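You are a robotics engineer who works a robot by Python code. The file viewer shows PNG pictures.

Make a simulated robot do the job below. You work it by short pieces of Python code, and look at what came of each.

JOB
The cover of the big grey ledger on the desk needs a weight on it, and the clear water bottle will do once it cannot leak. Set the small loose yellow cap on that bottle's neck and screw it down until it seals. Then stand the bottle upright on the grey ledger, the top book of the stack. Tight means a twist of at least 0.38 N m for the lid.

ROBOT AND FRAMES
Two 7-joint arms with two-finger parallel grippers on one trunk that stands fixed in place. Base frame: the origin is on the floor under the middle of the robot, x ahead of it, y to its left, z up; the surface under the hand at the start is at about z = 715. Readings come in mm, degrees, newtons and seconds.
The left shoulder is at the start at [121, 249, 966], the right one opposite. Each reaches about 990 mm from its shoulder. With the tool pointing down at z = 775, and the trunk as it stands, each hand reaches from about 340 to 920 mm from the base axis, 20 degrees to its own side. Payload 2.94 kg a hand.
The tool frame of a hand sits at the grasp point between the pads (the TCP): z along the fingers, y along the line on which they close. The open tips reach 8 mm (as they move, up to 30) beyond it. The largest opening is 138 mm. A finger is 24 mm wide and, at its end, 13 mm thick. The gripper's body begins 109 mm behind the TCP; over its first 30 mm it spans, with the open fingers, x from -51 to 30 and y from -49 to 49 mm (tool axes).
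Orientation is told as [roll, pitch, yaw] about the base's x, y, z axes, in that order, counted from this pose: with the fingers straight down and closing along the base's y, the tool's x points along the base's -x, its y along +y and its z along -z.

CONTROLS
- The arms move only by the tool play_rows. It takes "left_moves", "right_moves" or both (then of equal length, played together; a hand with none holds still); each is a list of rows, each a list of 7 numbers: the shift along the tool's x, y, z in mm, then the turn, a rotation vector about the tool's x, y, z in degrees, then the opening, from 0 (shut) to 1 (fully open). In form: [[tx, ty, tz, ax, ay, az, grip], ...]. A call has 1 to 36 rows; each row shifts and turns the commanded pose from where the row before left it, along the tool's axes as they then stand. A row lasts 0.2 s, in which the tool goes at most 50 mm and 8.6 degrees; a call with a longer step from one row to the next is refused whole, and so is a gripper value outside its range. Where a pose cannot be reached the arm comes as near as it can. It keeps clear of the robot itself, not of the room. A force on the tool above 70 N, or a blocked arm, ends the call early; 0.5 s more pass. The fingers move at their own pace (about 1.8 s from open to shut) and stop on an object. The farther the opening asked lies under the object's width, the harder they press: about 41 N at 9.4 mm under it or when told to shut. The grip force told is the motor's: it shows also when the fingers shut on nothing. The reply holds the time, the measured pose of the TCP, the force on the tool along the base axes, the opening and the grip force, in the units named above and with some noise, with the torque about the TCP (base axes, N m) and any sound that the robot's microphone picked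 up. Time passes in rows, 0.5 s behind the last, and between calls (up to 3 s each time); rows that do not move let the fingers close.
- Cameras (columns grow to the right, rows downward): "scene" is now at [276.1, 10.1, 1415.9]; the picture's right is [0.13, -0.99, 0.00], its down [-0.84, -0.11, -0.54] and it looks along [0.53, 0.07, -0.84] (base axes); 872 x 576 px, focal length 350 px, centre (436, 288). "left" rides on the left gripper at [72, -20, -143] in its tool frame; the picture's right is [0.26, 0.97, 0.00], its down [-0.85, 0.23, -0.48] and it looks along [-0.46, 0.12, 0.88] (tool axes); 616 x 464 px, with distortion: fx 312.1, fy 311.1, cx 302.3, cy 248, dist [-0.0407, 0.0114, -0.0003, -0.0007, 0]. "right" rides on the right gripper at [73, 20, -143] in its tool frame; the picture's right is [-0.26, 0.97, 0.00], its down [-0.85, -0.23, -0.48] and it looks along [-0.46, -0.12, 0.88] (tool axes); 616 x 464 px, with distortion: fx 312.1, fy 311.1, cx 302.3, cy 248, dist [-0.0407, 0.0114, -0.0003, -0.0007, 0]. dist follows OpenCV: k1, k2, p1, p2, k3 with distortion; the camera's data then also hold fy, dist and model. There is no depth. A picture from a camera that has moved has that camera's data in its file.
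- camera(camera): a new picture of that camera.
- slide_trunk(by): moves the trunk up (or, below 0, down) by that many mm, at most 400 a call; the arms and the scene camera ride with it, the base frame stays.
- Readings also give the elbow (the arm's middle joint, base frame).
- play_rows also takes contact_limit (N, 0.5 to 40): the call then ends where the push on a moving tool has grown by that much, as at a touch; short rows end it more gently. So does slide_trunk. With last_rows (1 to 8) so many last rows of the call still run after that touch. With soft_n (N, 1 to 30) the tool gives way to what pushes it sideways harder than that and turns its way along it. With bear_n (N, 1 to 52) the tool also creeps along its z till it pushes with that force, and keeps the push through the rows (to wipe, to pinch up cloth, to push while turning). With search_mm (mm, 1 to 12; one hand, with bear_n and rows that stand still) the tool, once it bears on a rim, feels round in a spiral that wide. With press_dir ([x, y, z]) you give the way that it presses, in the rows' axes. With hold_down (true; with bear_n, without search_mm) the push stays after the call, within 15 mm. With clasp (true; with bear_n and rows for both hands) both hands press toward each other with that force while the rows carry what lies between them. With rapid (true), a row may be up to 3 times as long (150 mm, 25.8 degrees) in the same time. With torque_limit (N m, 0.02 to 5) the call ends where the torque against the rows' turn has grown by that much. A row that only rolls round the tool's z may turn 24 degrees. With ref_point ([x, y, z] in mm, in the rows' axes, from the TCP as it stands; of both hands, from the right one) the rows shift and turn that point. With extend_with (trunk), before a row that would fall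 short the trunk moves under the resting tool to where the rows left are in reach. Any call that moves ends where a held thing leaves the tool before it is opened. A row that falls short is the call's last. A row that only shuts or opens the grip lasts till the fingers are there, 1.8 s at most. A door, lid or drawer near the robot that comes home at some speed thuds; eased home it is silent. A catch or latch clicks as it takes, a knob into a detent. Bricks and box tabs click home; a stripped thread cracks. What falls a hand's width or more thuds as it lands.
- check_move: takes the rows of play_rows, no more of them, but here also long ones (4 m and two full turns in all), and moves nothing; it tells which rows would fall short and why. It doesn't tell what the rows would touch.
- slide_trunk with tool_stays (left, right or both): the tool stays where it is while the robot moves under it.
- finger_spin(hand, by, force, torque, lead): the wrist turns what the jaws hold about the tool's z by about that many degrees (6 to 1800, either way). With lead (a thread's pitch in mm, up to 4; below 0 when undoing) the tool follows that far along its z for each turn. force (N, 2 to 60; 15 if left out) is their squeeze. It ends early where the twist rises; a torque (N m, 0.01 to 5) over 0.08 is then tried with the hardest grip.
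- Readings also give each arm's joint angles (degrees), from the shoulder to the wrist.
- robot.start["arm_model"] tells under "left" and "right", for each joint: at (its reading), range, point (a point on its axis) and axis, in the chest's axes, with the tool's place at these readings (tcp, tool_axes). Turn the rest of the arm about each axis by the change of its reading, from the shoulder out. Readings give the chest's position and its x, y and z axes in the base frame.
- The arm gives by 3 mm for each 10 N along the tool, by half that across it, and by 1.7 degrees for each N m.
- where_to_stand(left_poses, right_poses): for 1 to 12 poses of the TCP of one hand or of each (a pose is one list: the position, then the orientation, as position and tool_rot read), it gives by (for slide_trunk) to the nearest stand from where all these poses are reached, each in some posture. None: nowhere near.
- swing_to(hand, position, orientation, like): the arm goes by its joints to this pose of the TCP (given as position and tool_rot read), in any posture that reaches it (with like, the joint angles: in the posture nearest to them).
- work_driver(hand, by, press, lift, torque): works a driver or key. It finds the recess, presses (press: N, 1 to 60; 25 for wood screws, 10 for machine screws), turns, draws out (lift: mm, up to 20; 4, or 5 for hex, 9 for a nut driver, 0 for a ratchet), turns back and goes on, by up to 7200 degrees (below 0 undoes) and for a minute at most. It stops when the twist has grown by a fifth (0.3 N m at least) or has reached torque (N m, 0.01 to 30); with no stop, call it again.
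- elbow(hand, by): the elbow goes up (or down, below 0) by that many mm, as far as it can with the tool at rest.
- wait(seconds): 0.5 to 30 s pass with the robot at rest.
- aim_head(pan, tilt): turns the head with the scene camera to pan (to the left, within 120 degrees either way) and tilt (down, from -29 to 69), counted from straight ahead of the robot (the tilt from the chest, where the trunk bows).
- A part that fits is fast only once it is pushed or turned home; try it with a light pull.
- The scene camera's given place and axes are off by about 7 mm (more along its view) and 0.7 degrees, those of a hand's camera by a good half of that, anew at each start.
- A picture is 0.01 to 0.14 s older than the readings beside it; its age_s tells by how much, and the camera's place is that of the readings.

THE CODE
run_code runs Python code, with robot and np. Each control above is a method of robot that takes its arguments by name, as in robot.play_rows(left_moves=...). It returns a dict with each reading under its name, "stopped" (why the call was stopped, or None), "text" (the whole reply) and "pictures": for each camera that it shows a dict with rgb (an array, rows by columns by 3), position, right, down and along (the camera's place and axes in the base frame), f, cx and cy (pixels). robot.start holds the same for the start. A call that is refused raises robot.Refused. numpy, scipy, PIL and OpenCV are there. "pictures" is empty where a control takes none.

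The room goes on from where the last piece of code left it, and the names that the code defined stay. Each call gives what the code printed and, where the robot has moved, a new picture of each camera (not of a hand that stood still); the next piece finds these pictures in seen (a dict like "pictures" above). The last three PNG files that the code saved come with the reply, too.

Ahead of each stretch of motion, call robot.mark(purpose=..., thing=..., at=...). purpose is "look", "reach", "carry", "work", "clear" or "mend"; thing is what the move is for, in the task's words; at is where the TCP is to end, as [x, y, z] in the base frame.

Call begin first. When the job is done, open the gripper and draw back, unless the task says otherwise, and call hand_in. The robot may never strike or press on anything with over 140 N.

Request:
begin()

```text
The code runs in /workdir/runs/start0.
time: 0.0
left_position: [543.0, 451.4, 1168.6]
left_tool_rot: [0.0, 0.0, 0.0]
left_force: [-0.5, 0.0, -0.3]
left_moment: [0.02, -0.02, -0.01]
left_grip_width: 138.1
left_grasp_force: 0.0
left_joint angles: [1.1, 142.5, 39.9, 69.9, 136.7, -115.2, 17.6]
left_elbow: [226.4, 459.7, 1257.1]
right_position: [509.0, -34.5, 1138.9]
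right_tool_rot: [0.2, 0.1, -0.1]
right_force: [1.2, -0.3, -0.8]
right_moment: [-0.02, 0.04, 0.0]
right_grip_width: 138.0
right_grasp_force: 0.0
right_joint angles: [140.8, 50.3, -72.7, 75.7, -55.5, 115.2, -113.4]
right_elbow: [423.2, -330.6, 1230.4]
trunk travel left (down, up): [-143.0, 591.0]
chest position: [101.5, -1.0, 971.1]
chest axes: [[0.9592, -0.0005, -0.2827], [0.0004, 1.0, -0.0002], [0.2827, 0.0001, 0.9592]]
head pan, tilt: [7.8, 57.6]
at 0 s; pictures: scene, right, left
```

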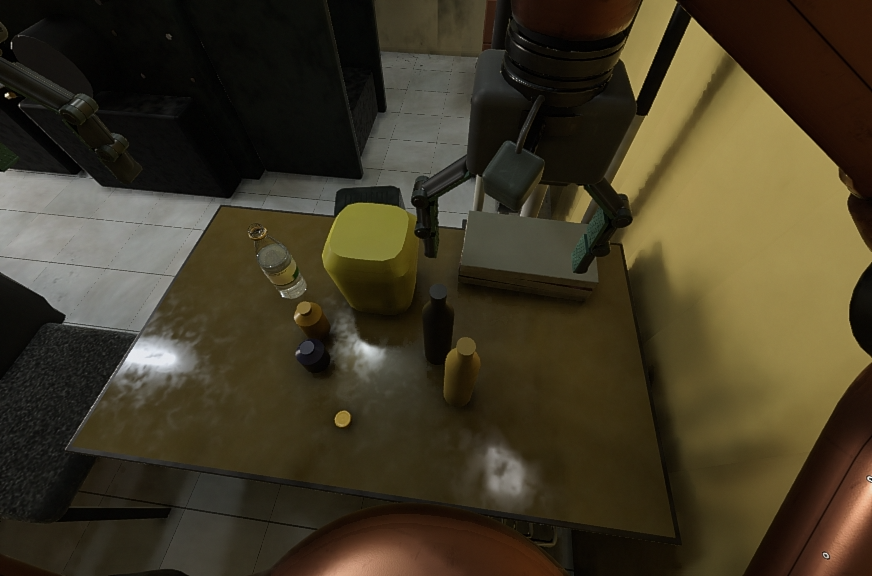

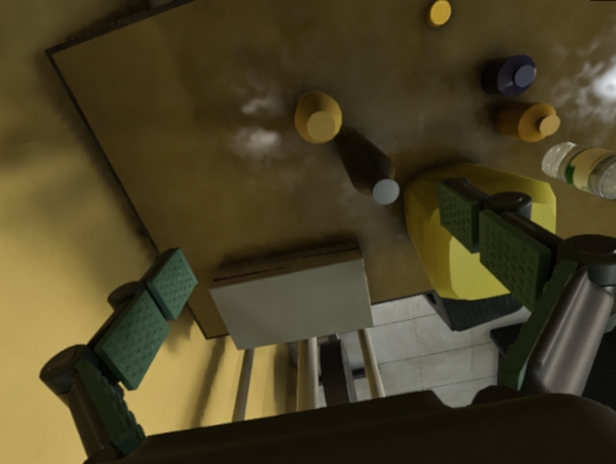

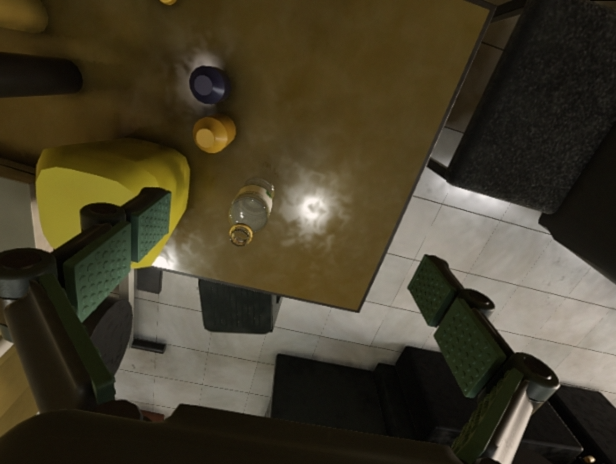

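```python
import numpy as np, cv2, json
from PIL import Image
S=robot.start
print(S.keys())
for k,p in S['pictures'].items():
    print(k,{a:(b if a!='rgb' else b.shape) for a,b in p.items()})
print(S['arm_model'])
def crop(p,box,sc,name,gain=1.0):
    im=p['rgb'][box[1]:box[3],box[0]:box[2]]
    im=np.clip(((im/255.)**(1/gain))*255,0,255).astype(np.uint8)
    im=cv2.resize(im,None,fx=sc,fy=sc,interpolation=cv2.INTER_CUBIC)
    Image.fromarray(im).save(name)
P0=S['pictures']
crop(P0['scene'],(220,190,500,450),4,'a.png',1.3)
crop(P0['left'],(170,50,330,270),5,'b.png',1.3)
crop(P0['right'],(400,0,616,220),5,'c.png',1.3)
```

```text
dict_keys(['stopped', 'text', 'time', 'left_position', 'left_tool_rot', 'left_force', 'left_moment', 'left_grip_width', 'left_grasp_force', 'left_joint angles', 'left_elbow', 'right_position', 'right_tool_rot', 'right_force', 'right_moment', 'right_grip_width', 'right_grasp_force', 'right_joint angles', 'right_elbow', 'trunk travel left (down, up)', 'chest position', 'chest axes', 'head pan, tilt', 'pictures', 'arm_model'])
scene {'position': array([ 276.1,   10.1, 1415.9]), 'right': array([ 1.346e-01, -9.909e-01,  2.000e-04]), 'down': array([-0.8365, -0.1137, -0.5361]), 'along': array([ 0.5312,  0.072 , -0.8442]), 'f': 350.2, 'cx': 436.0, 'cy': 288.0, 'age_s': 0.1, 'rgb': (576, 872, 3)}
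right {'position': array([ 436.3,  -16.3, 1281.5]), 'right': array([0.2622, 0.9651, 0.0019]), 'down': array([ 0.8487, -0.2315,  0.4755]), 'along': array([ 0.4594, -0.123 , -0.8797]), 'f': 312.1, 'cx': 302.3, 'cy': 248.0, 'fy': 311.1, 'dist': array([-0.0407,  0.0114, -0.0003, -0.0007,  0.    ]), 'model': 'radial', 'age_s': 0.083, 'rgb': (464, 616, 3)}
left {'position': array([ 471.2,  432.4, 1311.1]), 'right': array([-2.619e-01,  9.651e-01, -2.000e-04]), 'down': array([0.8489, 0.2304, 0.4756]), 'along': array([ 0.459 ,  0.1245, -0.8797]), 'f': 312.1, 'cx': 302.3, 'cy': 248.0, 'fy': 311.1, 'dist': array([-0.0407,  0.0114, -0.0003, -0.0007,  0.    ]), 'model': 'radial', 'age_s': 0.098, 'rgb': (464, 616, 3)}
{'left': {'at': [1.07, 142.54, 39.94, 69.94, 136.66, -115.17, 17.63], 'range': [[-66.0, 170.0], [-23.0, 147.0], [-147.0, 147.0], [2.0, 144.0], [-164.0, 164.0], [-115.0, 115.0], [-172.0, 172.0]], 'point': [[19.5, 174.7, 0.1], [19.9, 248.7, 0.1], [18.7, 317.0, 89.3], [39.7, 460.0, 310.1], [109.4, 453.4, 401.5], [294.5, 451.5, 560.3], [310.1, 451.5, 507.6]], 'axis': [[0.0002, -0.9553, -0.2957], [0.9998, -0.0055, 0.0183], [0.0112, -0.6081, -0.7938], [0.6537, 0.6052, -0.4544], [-0.707, 0.274, -0.652], [-0.2901, -0.9531, -0.086], [-0.2832, -0.0004, 0.9591]], 'slides': [False, False, False, False, False, False, False], 'tcp': [367.3, 451.6, 313.9], 'tool_axes': [[-0.9591, -0.0003, -0.2832], [-0.0004, 1.0, 0.0003], [0.2832, 0.0004, -0.9591]]}, 'right': {'at': [140.84, 50.28, -72.72, 75.73, -55.45, 115.16, -113.44], 'range': [[-66.0, 170.0], [-23.0, 147.0], [-147.0, 147.0], [2.0, 144.0], [-164.0, 164.0], [-115.0, 115.0], [-172.0, 172.0]], 'point': [[19.6, -175.2, 0.0], [33.3, -237.6, 37.1], [92.7, -274.7, 124.9], [234.4, -331.3, 340.4], [274.9, -257.1, 418.4], [270.3, -36.2, 521.8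], [285.8, -36.0, 469.0]], 'axis': [[-0.0001, -0.9554, 0.2953], [0.7757, -0.1864, -0.6029], [0.5287, -0.3297, 0.7822], [-0.843, -0.0969, 0.529], [0.2259, 0.8289, 0.5118], [-0.8801, 0.3989, -0.2575], [0.2819, 0.0026, -0.9594]], 'slides': [False, False, False, False, False, False, False], 'tcp': [342.8, -35.5, 275.2], 'tool_axes': [[-0.9594, 0.0012, -0.2819], [0.0004, 1.0, 0.0028], [0.2819, 0.0026, -0.9594]]}}
at 0 s; pictures: a.png, b.png, c.png
```

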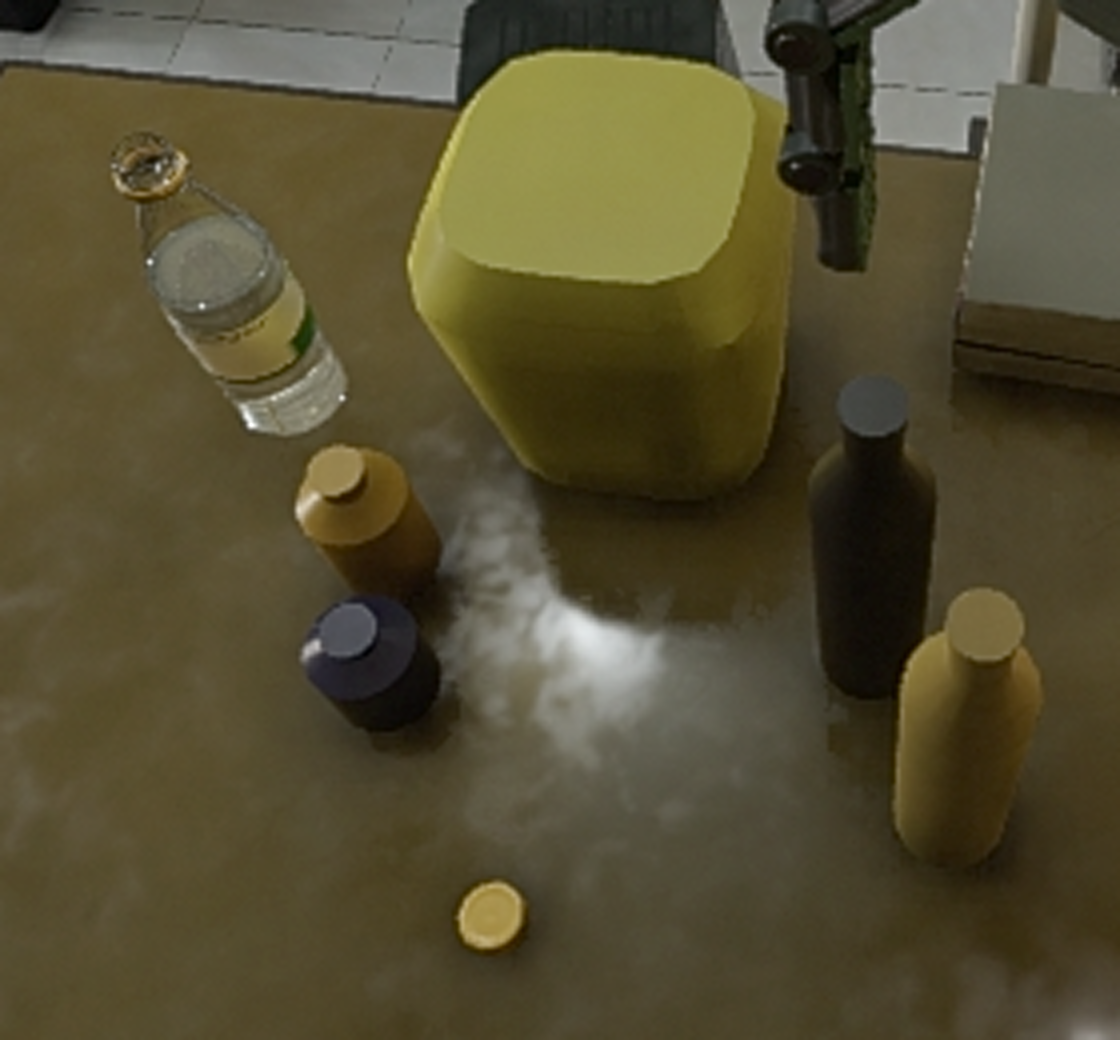

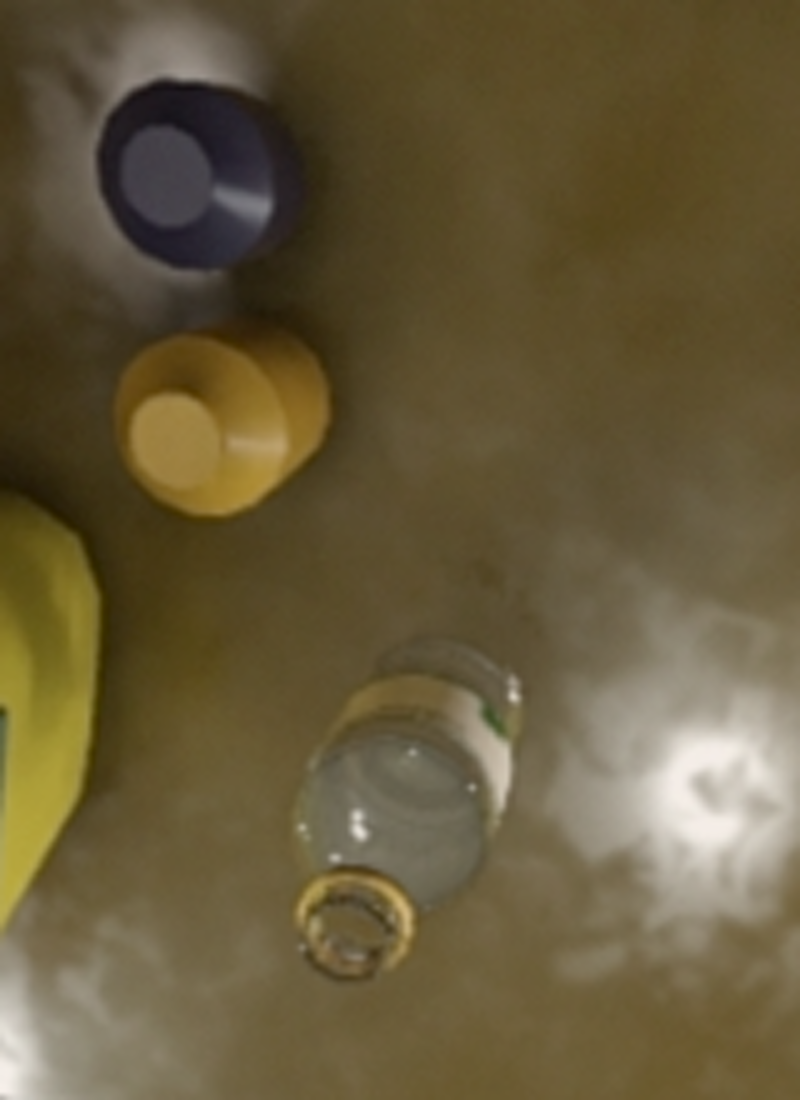

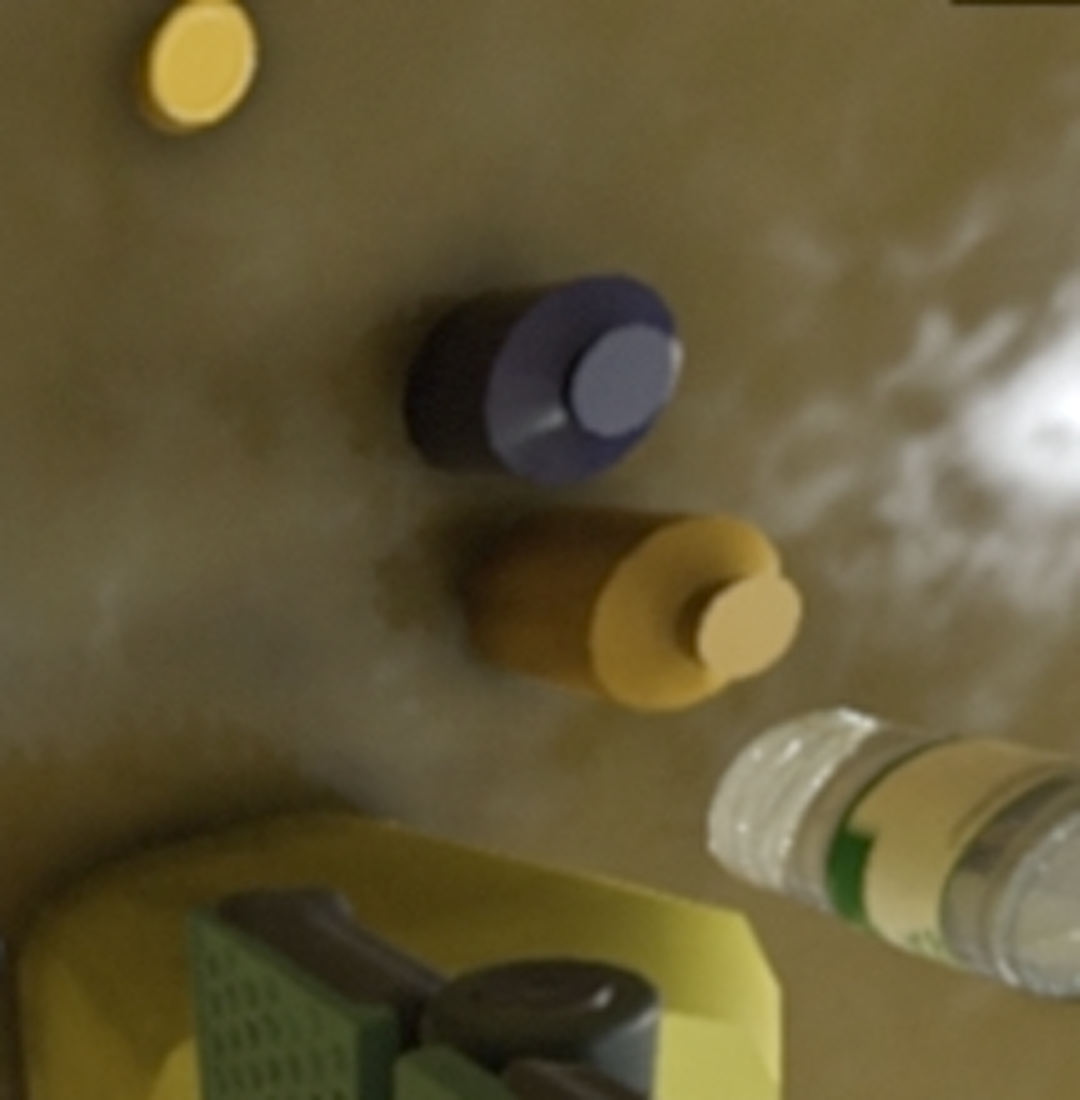

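```python
from scipy.spatial.transform import Rotation as R
from scipy.optimize import least_squares
np.set_printoptions(precision=2,suppress=True,linewidth=160)
def ray(p,u,v):
    if 'dist' in p:
        K=np.array([[p['f'],0,p['cx']],[0,p['fy'],p['cy']],[0,0,1]])
        x,y=cv2.undistortPoints(np.array([[[u,v]]],float),K,np.array(p['dist']))[0,0]
    else: x,y=(u-p['cx'])/p['f'],(v-p['cy'])/p['f']
    d=p['right']*x+p['down']*y+p['along']
    return np.array(p['position']),d/np.linalg.norm(d)
def proj(p,X):
    X=np.atleast_2d(X)-p['position']
    z=X@p['along'];x=X@p['right']/z;y=X@p['down']/z
    if 'dist' in p:
        k1,k2,p1,p2,k3=p['dist'];r=x*x+y*y;c=1+k1*r+k2*r*r+k3*r**3
        x,y=x*c+2*p1*x*y+p2*(r+2*x*x),y*c+p1*(r+2*y*y)+2*p2*x*y
    return np.c_[p['f']*x+p['cx'],p.get('fy',p['f'])*y+p['cy']]
def onz(p,u,v,z):
    o,d=ray(p,u,v);return o+d*(z-o[2])/d[2]
def tri(*obs):
    A=np.zeros((3,3));b=np.zeros(3);rs=[ray(*o) for o in obs]
    for o,d in rs:
        M=np.eye(3)-np.outer(d,d);A+=M;b+=M@o
    X=np.linalg.solve(A,b)
    return X,[round(float(np.linalg.norm(np.cross(X-o,d))),1) for o,d in rs]
s,l,r=P0['scene'],P0['left'],P0['right']
sc=lambda u,v:(s,220+u/4-.375,190+v/4-.375)
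lc=lambda u,v:(l,170+u/5-.4,50+v/5-.4)
rc=lambda u,v:(r,400+u/5-.4,v/5-.4)
print('cap',tri(sc(491,915),rc(203,60)))
print('blue top',tri(sc(348,629),lc(165,176),rc(626,380)))
print('orange top',tri(sc(336,471),lc(176,440),rc(749,626)))
print('ring',tri(sc(150,172),lc(356,922)))
print('mouth',tri(sc(143,158),lc(349,937)))
print('black top',tri(sc(872,405),(r,386,191)))
print('yel top',tri(sc(985,624),(r,321,126)))
print('base', onz(*sc(293,395),715), onz(*lc(448,700),715), onz(*rc(790,800),715))
print('table corners',tri((s,681,544),(r,45,50)),tri((s,219,206),(l,360,312)),tri((s,66,450),(l,495,6)),tri((s,622,243),(r,206,339)))
print('ledger',tri((s,461,264),(r,362,258)),tri((s,598,283),(r,209,289)),tri((s,469,211),(r,373,326)))
crop(s,(440,190,640,320),5,'a.png',1.4)
crop(r,(190,220,400,370),5,'b.png',1.4)
```

```text
cap (array([398.81, 206.78, 719.12]), [0.0, 0.0])
blue top (array([509.28, 290.89, 788.22]), [4.1, 4.9, 0.8])
orange top (array([578.34, 311.15, 817.41]), [4.7, 4.8, 0.3])
ring (array([671.29, 400.67, 918.98]), [5.0, 5.0])
mouth (array([671.75, 400.31, 928.01]), [4.9, 4.9])
black top (array([566.07,  46.4 , 946.67]), [0.5, 0.5])
yel top (array([480.96,  -6.8 , 943.79]), [1.1, 1.1])
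base [670.41 405.7  715.  ] [677.62 400.22 715.  ] [677.21 404.72 715.  ]
table corners (array([ 284.27, -390.47,  715.07]), [1.1, 1.1]) (array([900.93, 694.64, 727.31]), [6.4, 6.4]) (array([280.36, 702.29, 703.37]), [3.8, 3.8]) (array([ 883.94, -366.25,  753.11]), [0.5, 0.5])
ledger (array([756.73,  16.79, 766.54]), [0.7, 0.7]) (array([ 728.36, -278.22,  794.04]), [2.4, 2.4]) (array([1031.57,   14.41,  663.37]), [1.1, 1.1])
at 0 s; pictures: a.png, b.png
```

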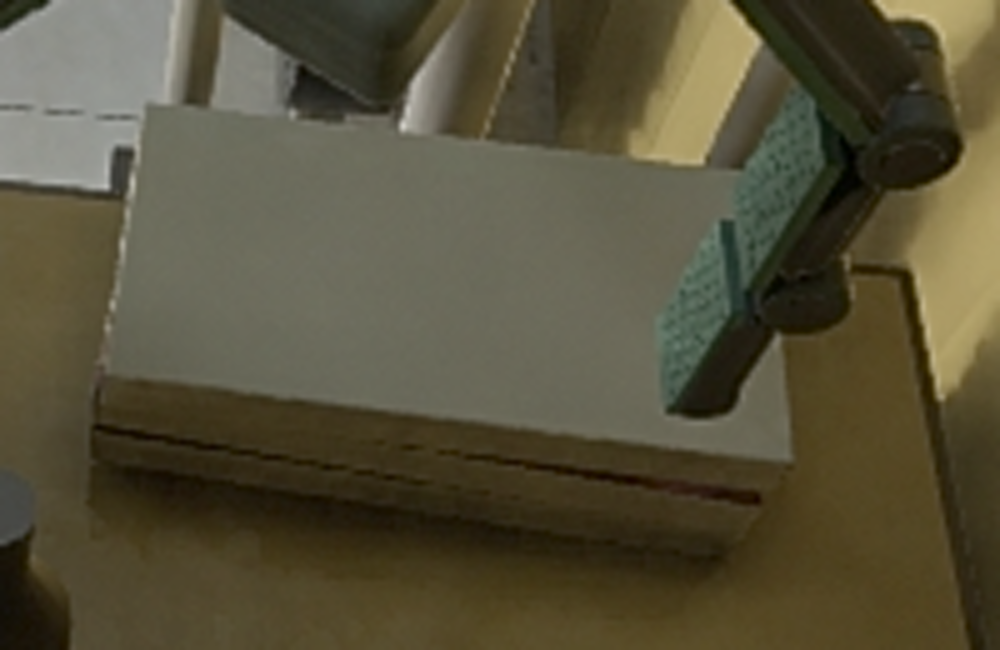

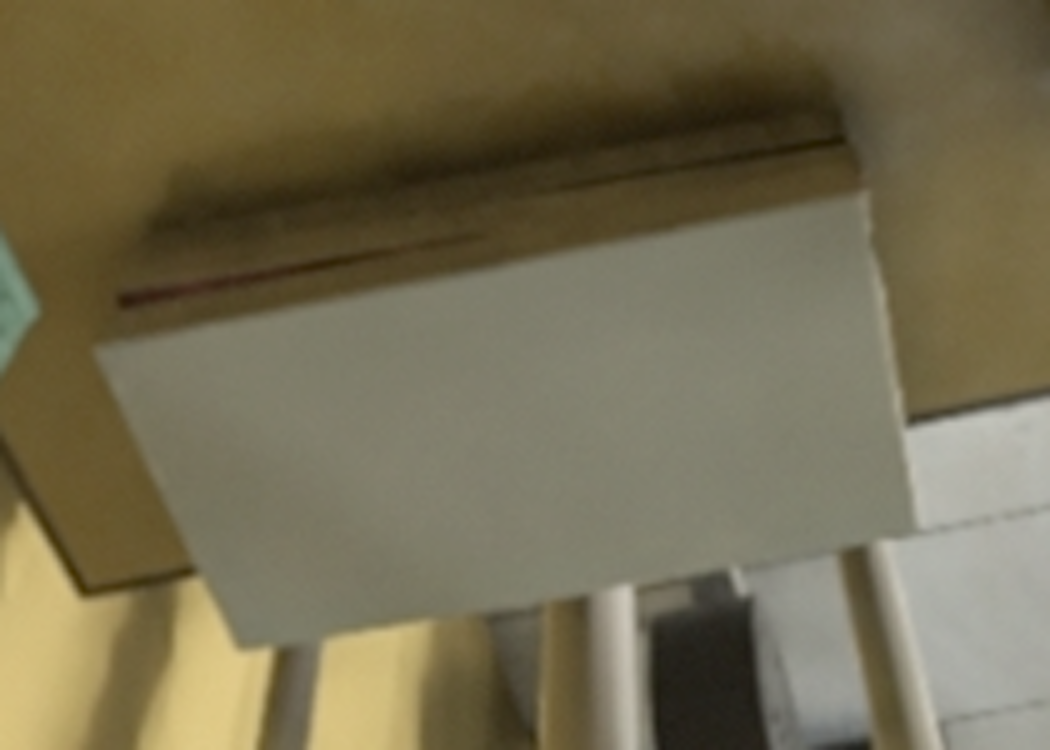

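```python
def avg(cam,n=6):
    ps=[robot.camera(camera=cam)['pictures'][cam] for i in range(n)]
    p=dict(ps[-1]);p['rgb']=np.mean([q['rgb'].astype(float) for q in ps],0)
    for k in ['position','right','down','along']: p[k]=np.mean([q[k] for q in ps],0)
    return p
A0={c:avg(c) for c in ['scene','left','right']}
s,l,r=A0['scene'],A0['left'],A0['right']
for p in (s,l,r): print(p['position'],p['along'])
crop(s,(235,210,325,310),10,'a.png',1.3)
crop(l,(210,165,300,260),10,'b.png',1.3)
crop(r,(526,120,616,220),10,'c.png',1.3)
print(robot.camera(camera='scene')['text'])
```

```text
[ 276.1   10.1 1415.9] [ 0.53  0.07 -0.84]
[ 471.2  432.4 1311.1] [ 0.46  0.12 -0.88]
[ 436.3  -16.3 1281.5] [ 0.46 -0.12 -0.88]
taken
at 0 s; pictures: a.png, b.png, c.png
```

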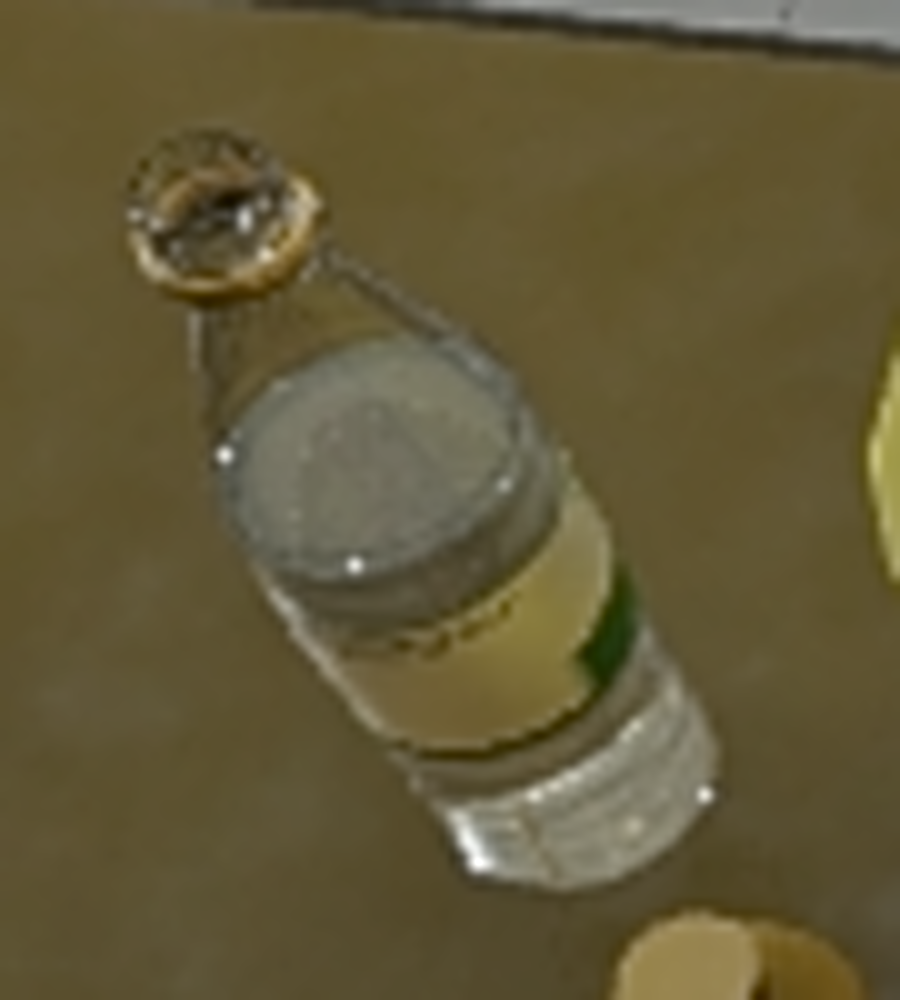

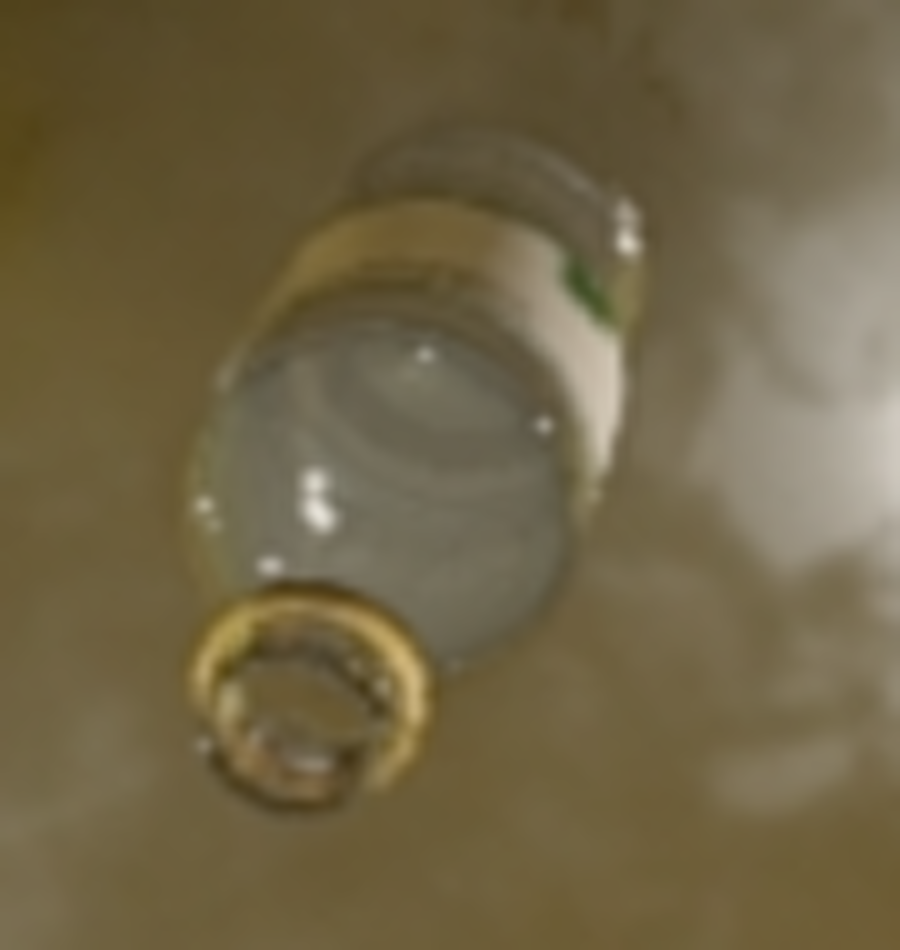

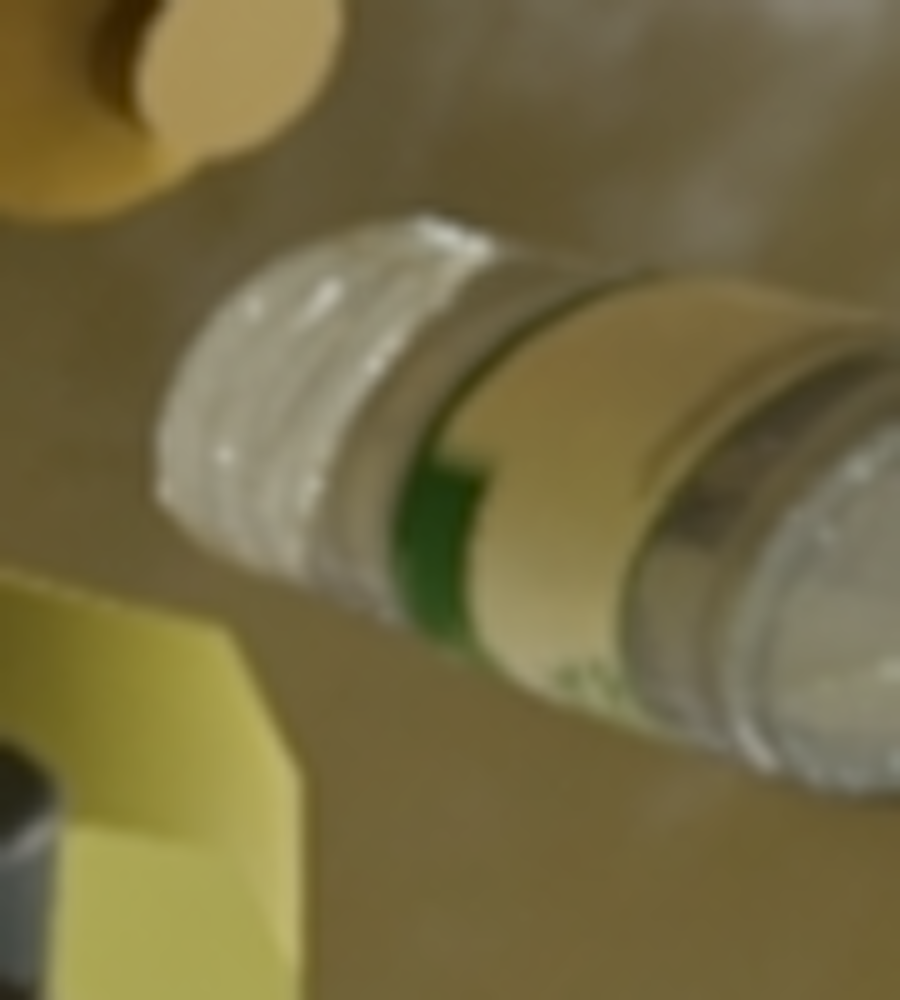

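```python
crop(s,(0,0,872,576),2,'a.png',1.5)
crop(l,(0,0,616,464),2.5,'b.png',1.5)
crop(r,(0,0,616,464),2.5,'c.png',1.5)
```

```text
at 0 s; pictures: a.png, b.png, c.png
```

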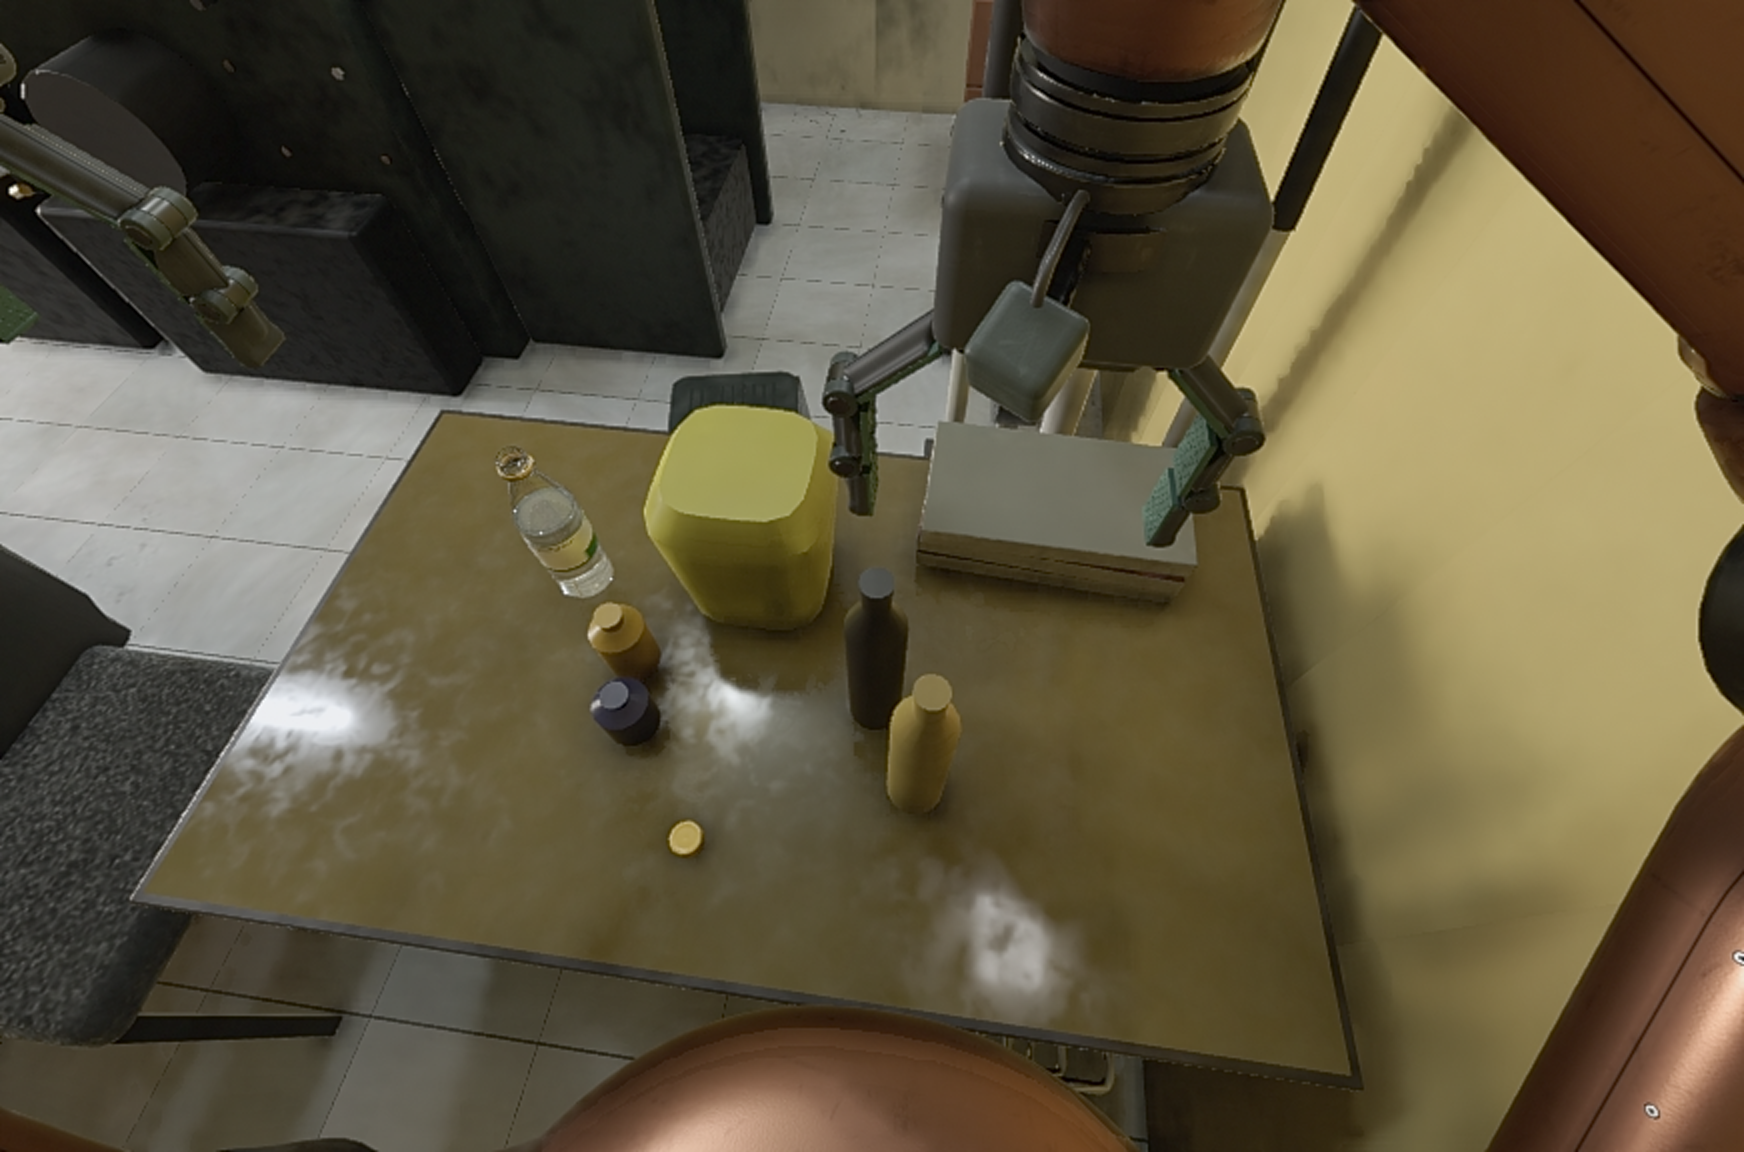

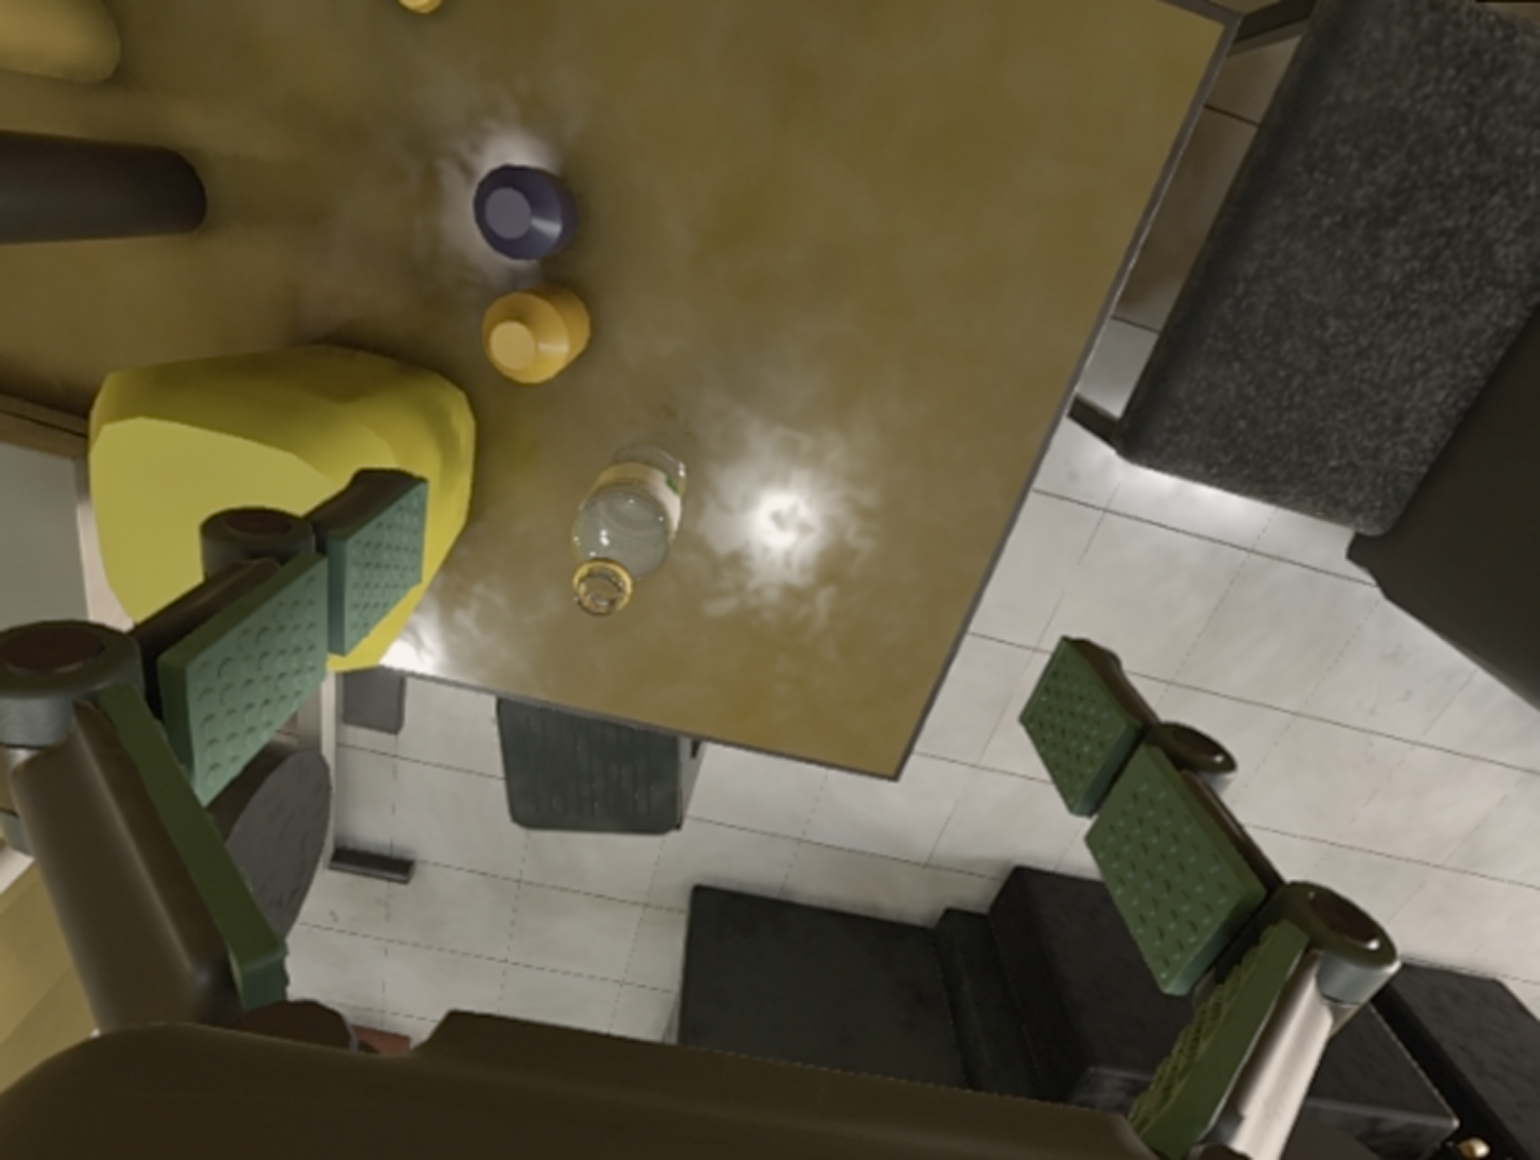

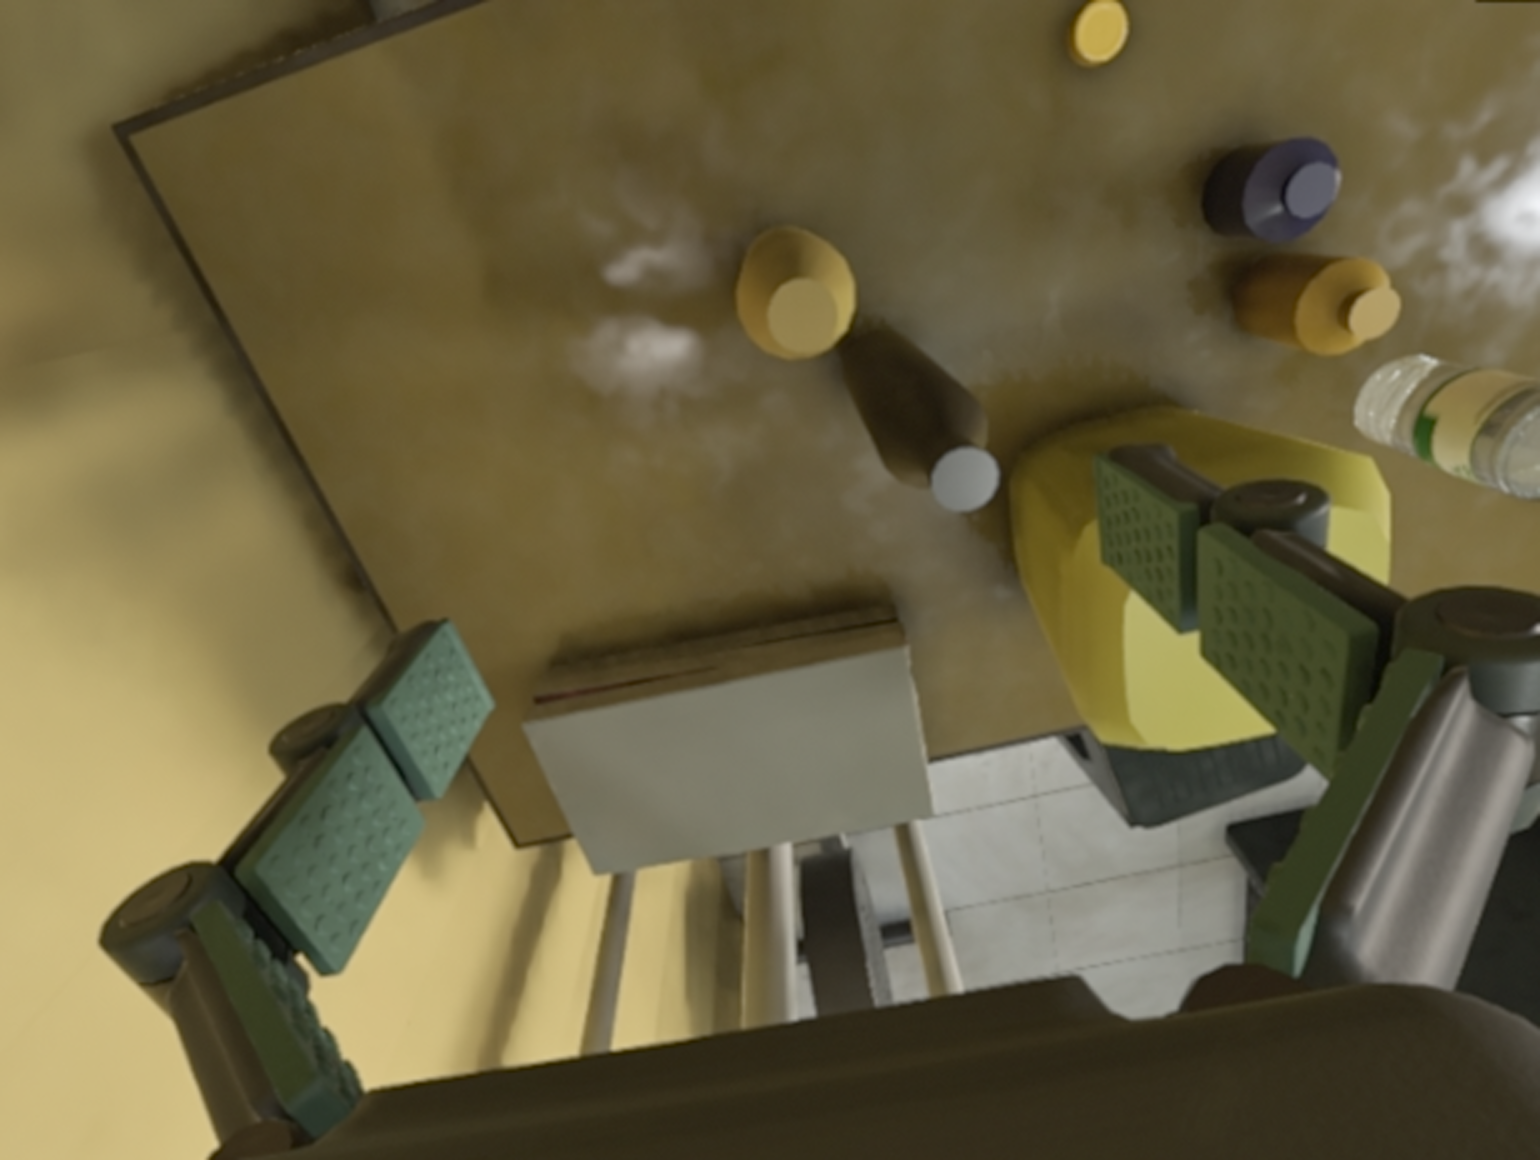

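```python
S2=lambda u,v:('s',u/2-.25,v/2-.25)
L2=lambda u,v:('l',u/2.5-.3,v/2.5-.3)
R2=lambda u,v:('r',u/2.5-.3,v/2.5-.3)
sc=lambda u,v:('s',220+u/4-.375,190+v/4-.375)
lc=lambda u,v:('l',170+u/5-.4,50+v/5-.4)
rc=lambda u,v:('r',400+u/5-.4,v/5-.4)
sb=lambda u,v:('s',440+u/5-.4,190+v/5-.4)
rb=lambda u,v:('r',190+u/5-.4,220+v/5-.4)
F={'cap':[sc(491,915),rc(203,60)],
'blue':[sc(348,629),lc(165,176),rc(626,380)],
'orange':[sc(336,471),lc(176,440),rc(749,626)],
'ring':[('s',235+22.5-.45,210+23-.45),('l',210+31.2-.45,165+69.5-.45)],
'black':[sc(872,405),R2(965,479)],
'yel':[sc(985,624),R2(803,314)],
'T_nr':[S2(1363,1088),R2(111,126)],
'T_fl':[S2(440,410),L2(899,780)],
'T_nl':[S2(131,899),L2(1241,16)],
'T_fr':[sb(911,268),rb(82,598)],
'led_nl':[sb(106,375),rb(862,192)],
'led_nr':[sb(792,463),rb(96,348)],
'led_fl':[sb(148,102),rb(916,532)],
}
cams={'s':s,'l':l,'r':r}
def adj(p,d):
    q=dict(p);Q=R.from_rotvec(np.radians(d[3:])).as_matrix()
    q['position']=p['position']+d[:3]
    for k in ['right','down','along']: q[k]=Q@p[k]
    return q
names=list(F)
X0=np.array([tri(*[(cams[c],u,v) for c,u,v in F[n]])[0] for n in names])
def res(x):
    cs={c:adj(cams[c],x[6*i:6*i+6]) for i,c in enumerate('slr')}
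    X=x[18:].reshape(-1,3);o=[]
    for n,Xi in zip(names,X):
        for c,u,v in F[n]: o+=list((proj(cs[c],Xi)[0]-[u,v])/0.5)
        if n[:2]=='T_': o.append((Xi[2]-715)/1.5)
    o+=[(X[-1,2]-X[-2,2]),(X[-1,2]-X[-3,2])]
    o+=list(x[:18]/np.array([5]*3+[.5]*3+([3]*3+[.3]*3)*2))
    return o
o=least_squares(res,np.r_[np.zeros(18),X0.ravel()])
print(o.cost,o.x[:18].reshape(3,6))
for n,X in zip(names,o.x[18:].reshape(-1,3)): print(n,X)
C={c:adj(cams[c],o.x[6*i:6*i+6]) for i,c in enumerate('slr')}
W=lambda t:(C[t[0]],t[1],t[2])
for z in (920,940,960):
    print(z,'can top scene',[onz(*W(S2(*p)),z)[:2].round() for p in [(660,490),(670,510),(770,521),(800,508),(817,430),(790,410),(710,406),(688,415)]])
    print('  left',[onz(*W(L2(*p)),z)[:2].round() for p in [(92,440),(140,417),(280,445),(340,485),(105,580)]])
    print('  right',[onz(*W(R2(*p)),z)[:2].round() for p in [(1126,600),(1130,725),(1170,750),(1380,520)]])
print('can base',[onz(*W(S2(*p)),715)[:2].round() for p in [(700,610),(720,622),(790,630),(820,612)]])
print('wall', [onz(*W(R2(*p)),0)[:2].round() for p in [(720,860),(740,915)]],[onz(*W(S2(*p)),0)[:2].round() for p in [(1100,380),(1102,430)]])
```

```text
3.393587769491915 [[ 4.09 -2.1   3.91 -0.05  0.17 -0.33]
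 [-3.1   0.35 -0.82  0.07  0.01 -0.05]
 [ 1.63  0.4  -0.57 -0.19  0.04 -0.1 ]]
cap [401.02 201.91 726.96]
blue [510.51 289.94 786.59]
orange [579.93 309.96 815.6 ]
ring [674.57 399.68 916.2 ]
black [560.84  41.54 963.18]
yel [479.67  -8.95 956.63]
T_nr [ 284.26 -395.14  714.7 ]
T_fl [914.51 699.06 715.34]
T_nl [284.22 697.4  714.89]
T_fr [ 918.68 -394.57  715.06]
led_nl [741.8   12.56 790.82]
led_nr [ 733.32 -284.43  790.84]
led_fl [910.1    6.35 790.82]
920 can top scene [array([660., 253.]), array([639., 238.]), array([639., 146.]), array([657., 122.]), array([753., 124.]), array([776., 155.]), array([771., 235.]), array([756., 253.])]
  left [array([658., 130.]), array([639., 156.]), array([636., 226.]), array([650., 256.]), array([742., 126.])]
  right [array([665., 122.]), array([748., 121.]), array([773., 143.]), array([653., 249.])]
940 can top scene [array([645., 243.]), array([625., 228.]), array([624., 141.]), array([641., 118.]), array([734., 119.]), array([756., 149.]), array([751., 226.]), array([737., 243.])]
  left [array([649., 145.]), array([631., 170.]), array([628., 236.]), array([641., 265.]), array([728., 142.])]
  right [array([652., 114.]), array([731., 113.]), array([754., 134.]), array([641., 235.])]
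960 can top scene [array([630., 234.]), array([610., 219.]), array([610., 135.]), array([626., 113.]), array([715., 114.]), array([736., 143.]), array([732., 217.]), array([718., 234.])]
  left [array([639., 161.]), array([622., 184.]), array([619., 247.]), array([632., 274.]), array([714., 158.])]
  right [array([640., 107.]), array([714., 106.]), array([736., 125.]), array([629., 220.])]
can base [array([650., 256.]), array([637., 230.]), array([638., 148.]), array([665., 119.])]
wall [array([1676., -441.]), array([1861., -447.])] [array([1925., -447.]), array([1724., -444.])]
at 0 s; pictures: none, as the robot has not moved
```

```python
AM=S['arm_model']
last=S
def chest(st=None):
    st=st or last
    return np.array(st['chest position']),np.array(st['chest axes']).T
def fk(h,q,st=None):
    m=AM[h];cp,cR=chest(st)
    Rm=np.eye(3);t=np.zeros(3);pts=[]
    for i in range(7):
        p=np.array(m['point'][i]);a=np.array(m['axis'][i]);a=a/np.linalg.norm(a)
        pts.append(Rm@p+t)
        Q=R.from_rotvec(a*np.radians(q[i]-m['at'][i])).as_matrix()
        t=Rm@(p-Q@p)+t;Rm=Rm@Q
    T=Rm@np.array(m['tcp'])+t;TR=Rm@np.array(m['tool_axes']).T
    return cp+cR@T,cR@TR,np.array([cp+cR@p for p in pts])
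R0=np.diag([-1.,1,-1])
def rot(rpy): return R.from_euler('xyz',rpy,degrees=True).as_matrix()@R0
def rpy(M): return R.from_matrix(M@R0.T).as_euler('xyz',degrees=True)
for h in ('left','right'):
    T,TR,pts=fk(h,S[h+'_joint angles']);print(T,rpy(TR));print(pts)
def side(az,pit,up=True):
    a,p=np.radians([az,pit]);z=np.array([np.cos(p)*np.cos(a),np.cos(p)*np.sin(a),-np.sin(p)])
    x=np.array([np.sin(p)*np.cos(a),np.sin(p)*np.sin(a),np.cos(p)])*(1 if up else -1)
    return np.c_[x,np.cross(z,x),z]
def ik(h,P,M,q0,w=0.02,st=None):
    rg=np.array(AM[h]['range']);q0=np.clip(q0,rg[:,0]+.01,rg[:,1]-.01)
    def f(q):
        T,TR,_=fk(h,q,st);return np.r_[T-P,R.from_matrix(TR@M.T).as_rotvec()*300,w*(q-q0)]
    o=least_squares(f,q0,bounds=(rg[:,0],rg[:,1]),max_nfev=60);return o.x,np.linalg.norm(o.fun[:6])
def step(P0,M0,P1,M1,g): return list(M0.T@(P1-P0))+list(np.degrees(R.from_matrix(M0.T@M1).as_rotvec()))+[g]
B=np.array([674.5,400,840.])
rng=np.random.default_rng(0)
rg=np.array(AM['right']['range'])
for up in (True,False):
  for az,pit in ((25,20),):
    print(up,az,pit,rpy(side(az,pit,up)))
    for k in range(10):
        q,e=ik('right',B,side(az,pit,up),np.array(S['right_joint angles']) if k==0 else rng.uniform(rg[:,0],rg[:,1]))
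        if e<2: pts=fk('right',q)[2];print('  ',q.round(),pts[3].round(),pts[5].round())
    print(robot.check_move(right_moves=[step(np.array(S['right_position']),rot(S['right_tool_rot']),B,side(az,pit,up),1)])['text'])
```

```text
[ 542.5   450.79 1168.27] [-0.07 -0.02  0.  ]
[[ 120.3   173.69  965.65]
 [ 120.73  247.69  965.52]
 [ 144.77  316.06 1051.37]
 [ 227.3   459.24 1257.12]
 [ 319.96  452.77 1325.14]
 [ 542.38  451.1  1425.2 ]
 [ 542.43  451.01 1370.24]]
[ 508.46  -37.02 1138.11] [ 0.12  0.05 -0.19]
[[ 120.23 -176.21  965.59]
 [ 143.84 -238.62  997.31]
 [ 225.65 -275.79 1064.69]
 [ 422.53 -332.55 1231.23]
 [ 483.54 -258.45 1294.6 ]
 [ 508.66  -37.61 1395.14]
 [ 508.6   -37.43 1340.11]]
True 25 20 [   0.   70. -155.]
   [ 138.   -4. -117.   80.   39.  -57.  -50.] [ 423.  -11. 1104.] [456. 298. 928.]
   [ 164.  -23. -140.   59.  -93.   28.  121.] [ 279.   84. 1137.] [456. 298. 928.]
   [ 112.   -3.  -71.   68. -160.   70.   81.] [470. -49. 982.] [456. 298. 928.]
   [ 108.   -4.  -67.   68. -164.   72.   77.] [471. -52. 960.] [456. 298. 928.]
   [  76.  -23.  -50.   66.  -22.  -70. -121.] [368. -10. 785.] [456. 298. 928.]
every row is in reach
False 25 20 [ -0. -70.  25.]
   [ 131.   -4.  -93.   64. -140.   61.  -81.] [ 438.  -18. 1076.] [456. 298. 928.]
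   [  75.  -23.  -30.   75.  158.   70. -143.] [374. -17. 784.] [456. 298. 928.]
   [ 90. -11. -68.  71.  -3. -74.  78.] [437. -45. 846.] [456. 298. 928.]
   [114.  -2. -93.  76.  21. -70. 105.] [473. -52. 985.] [456. 298. 928.]
   [119.  -2. -98.  77.  25. -68. 110.] [ 469.  -48. 1009.] [456. 298. 928.]
   [ 76. -23. -50.  66. -22. -70.  59.] [368. -10. 784.] [456. 298. 928.]
every row is in reach
at 0 s; pictures: scene
```

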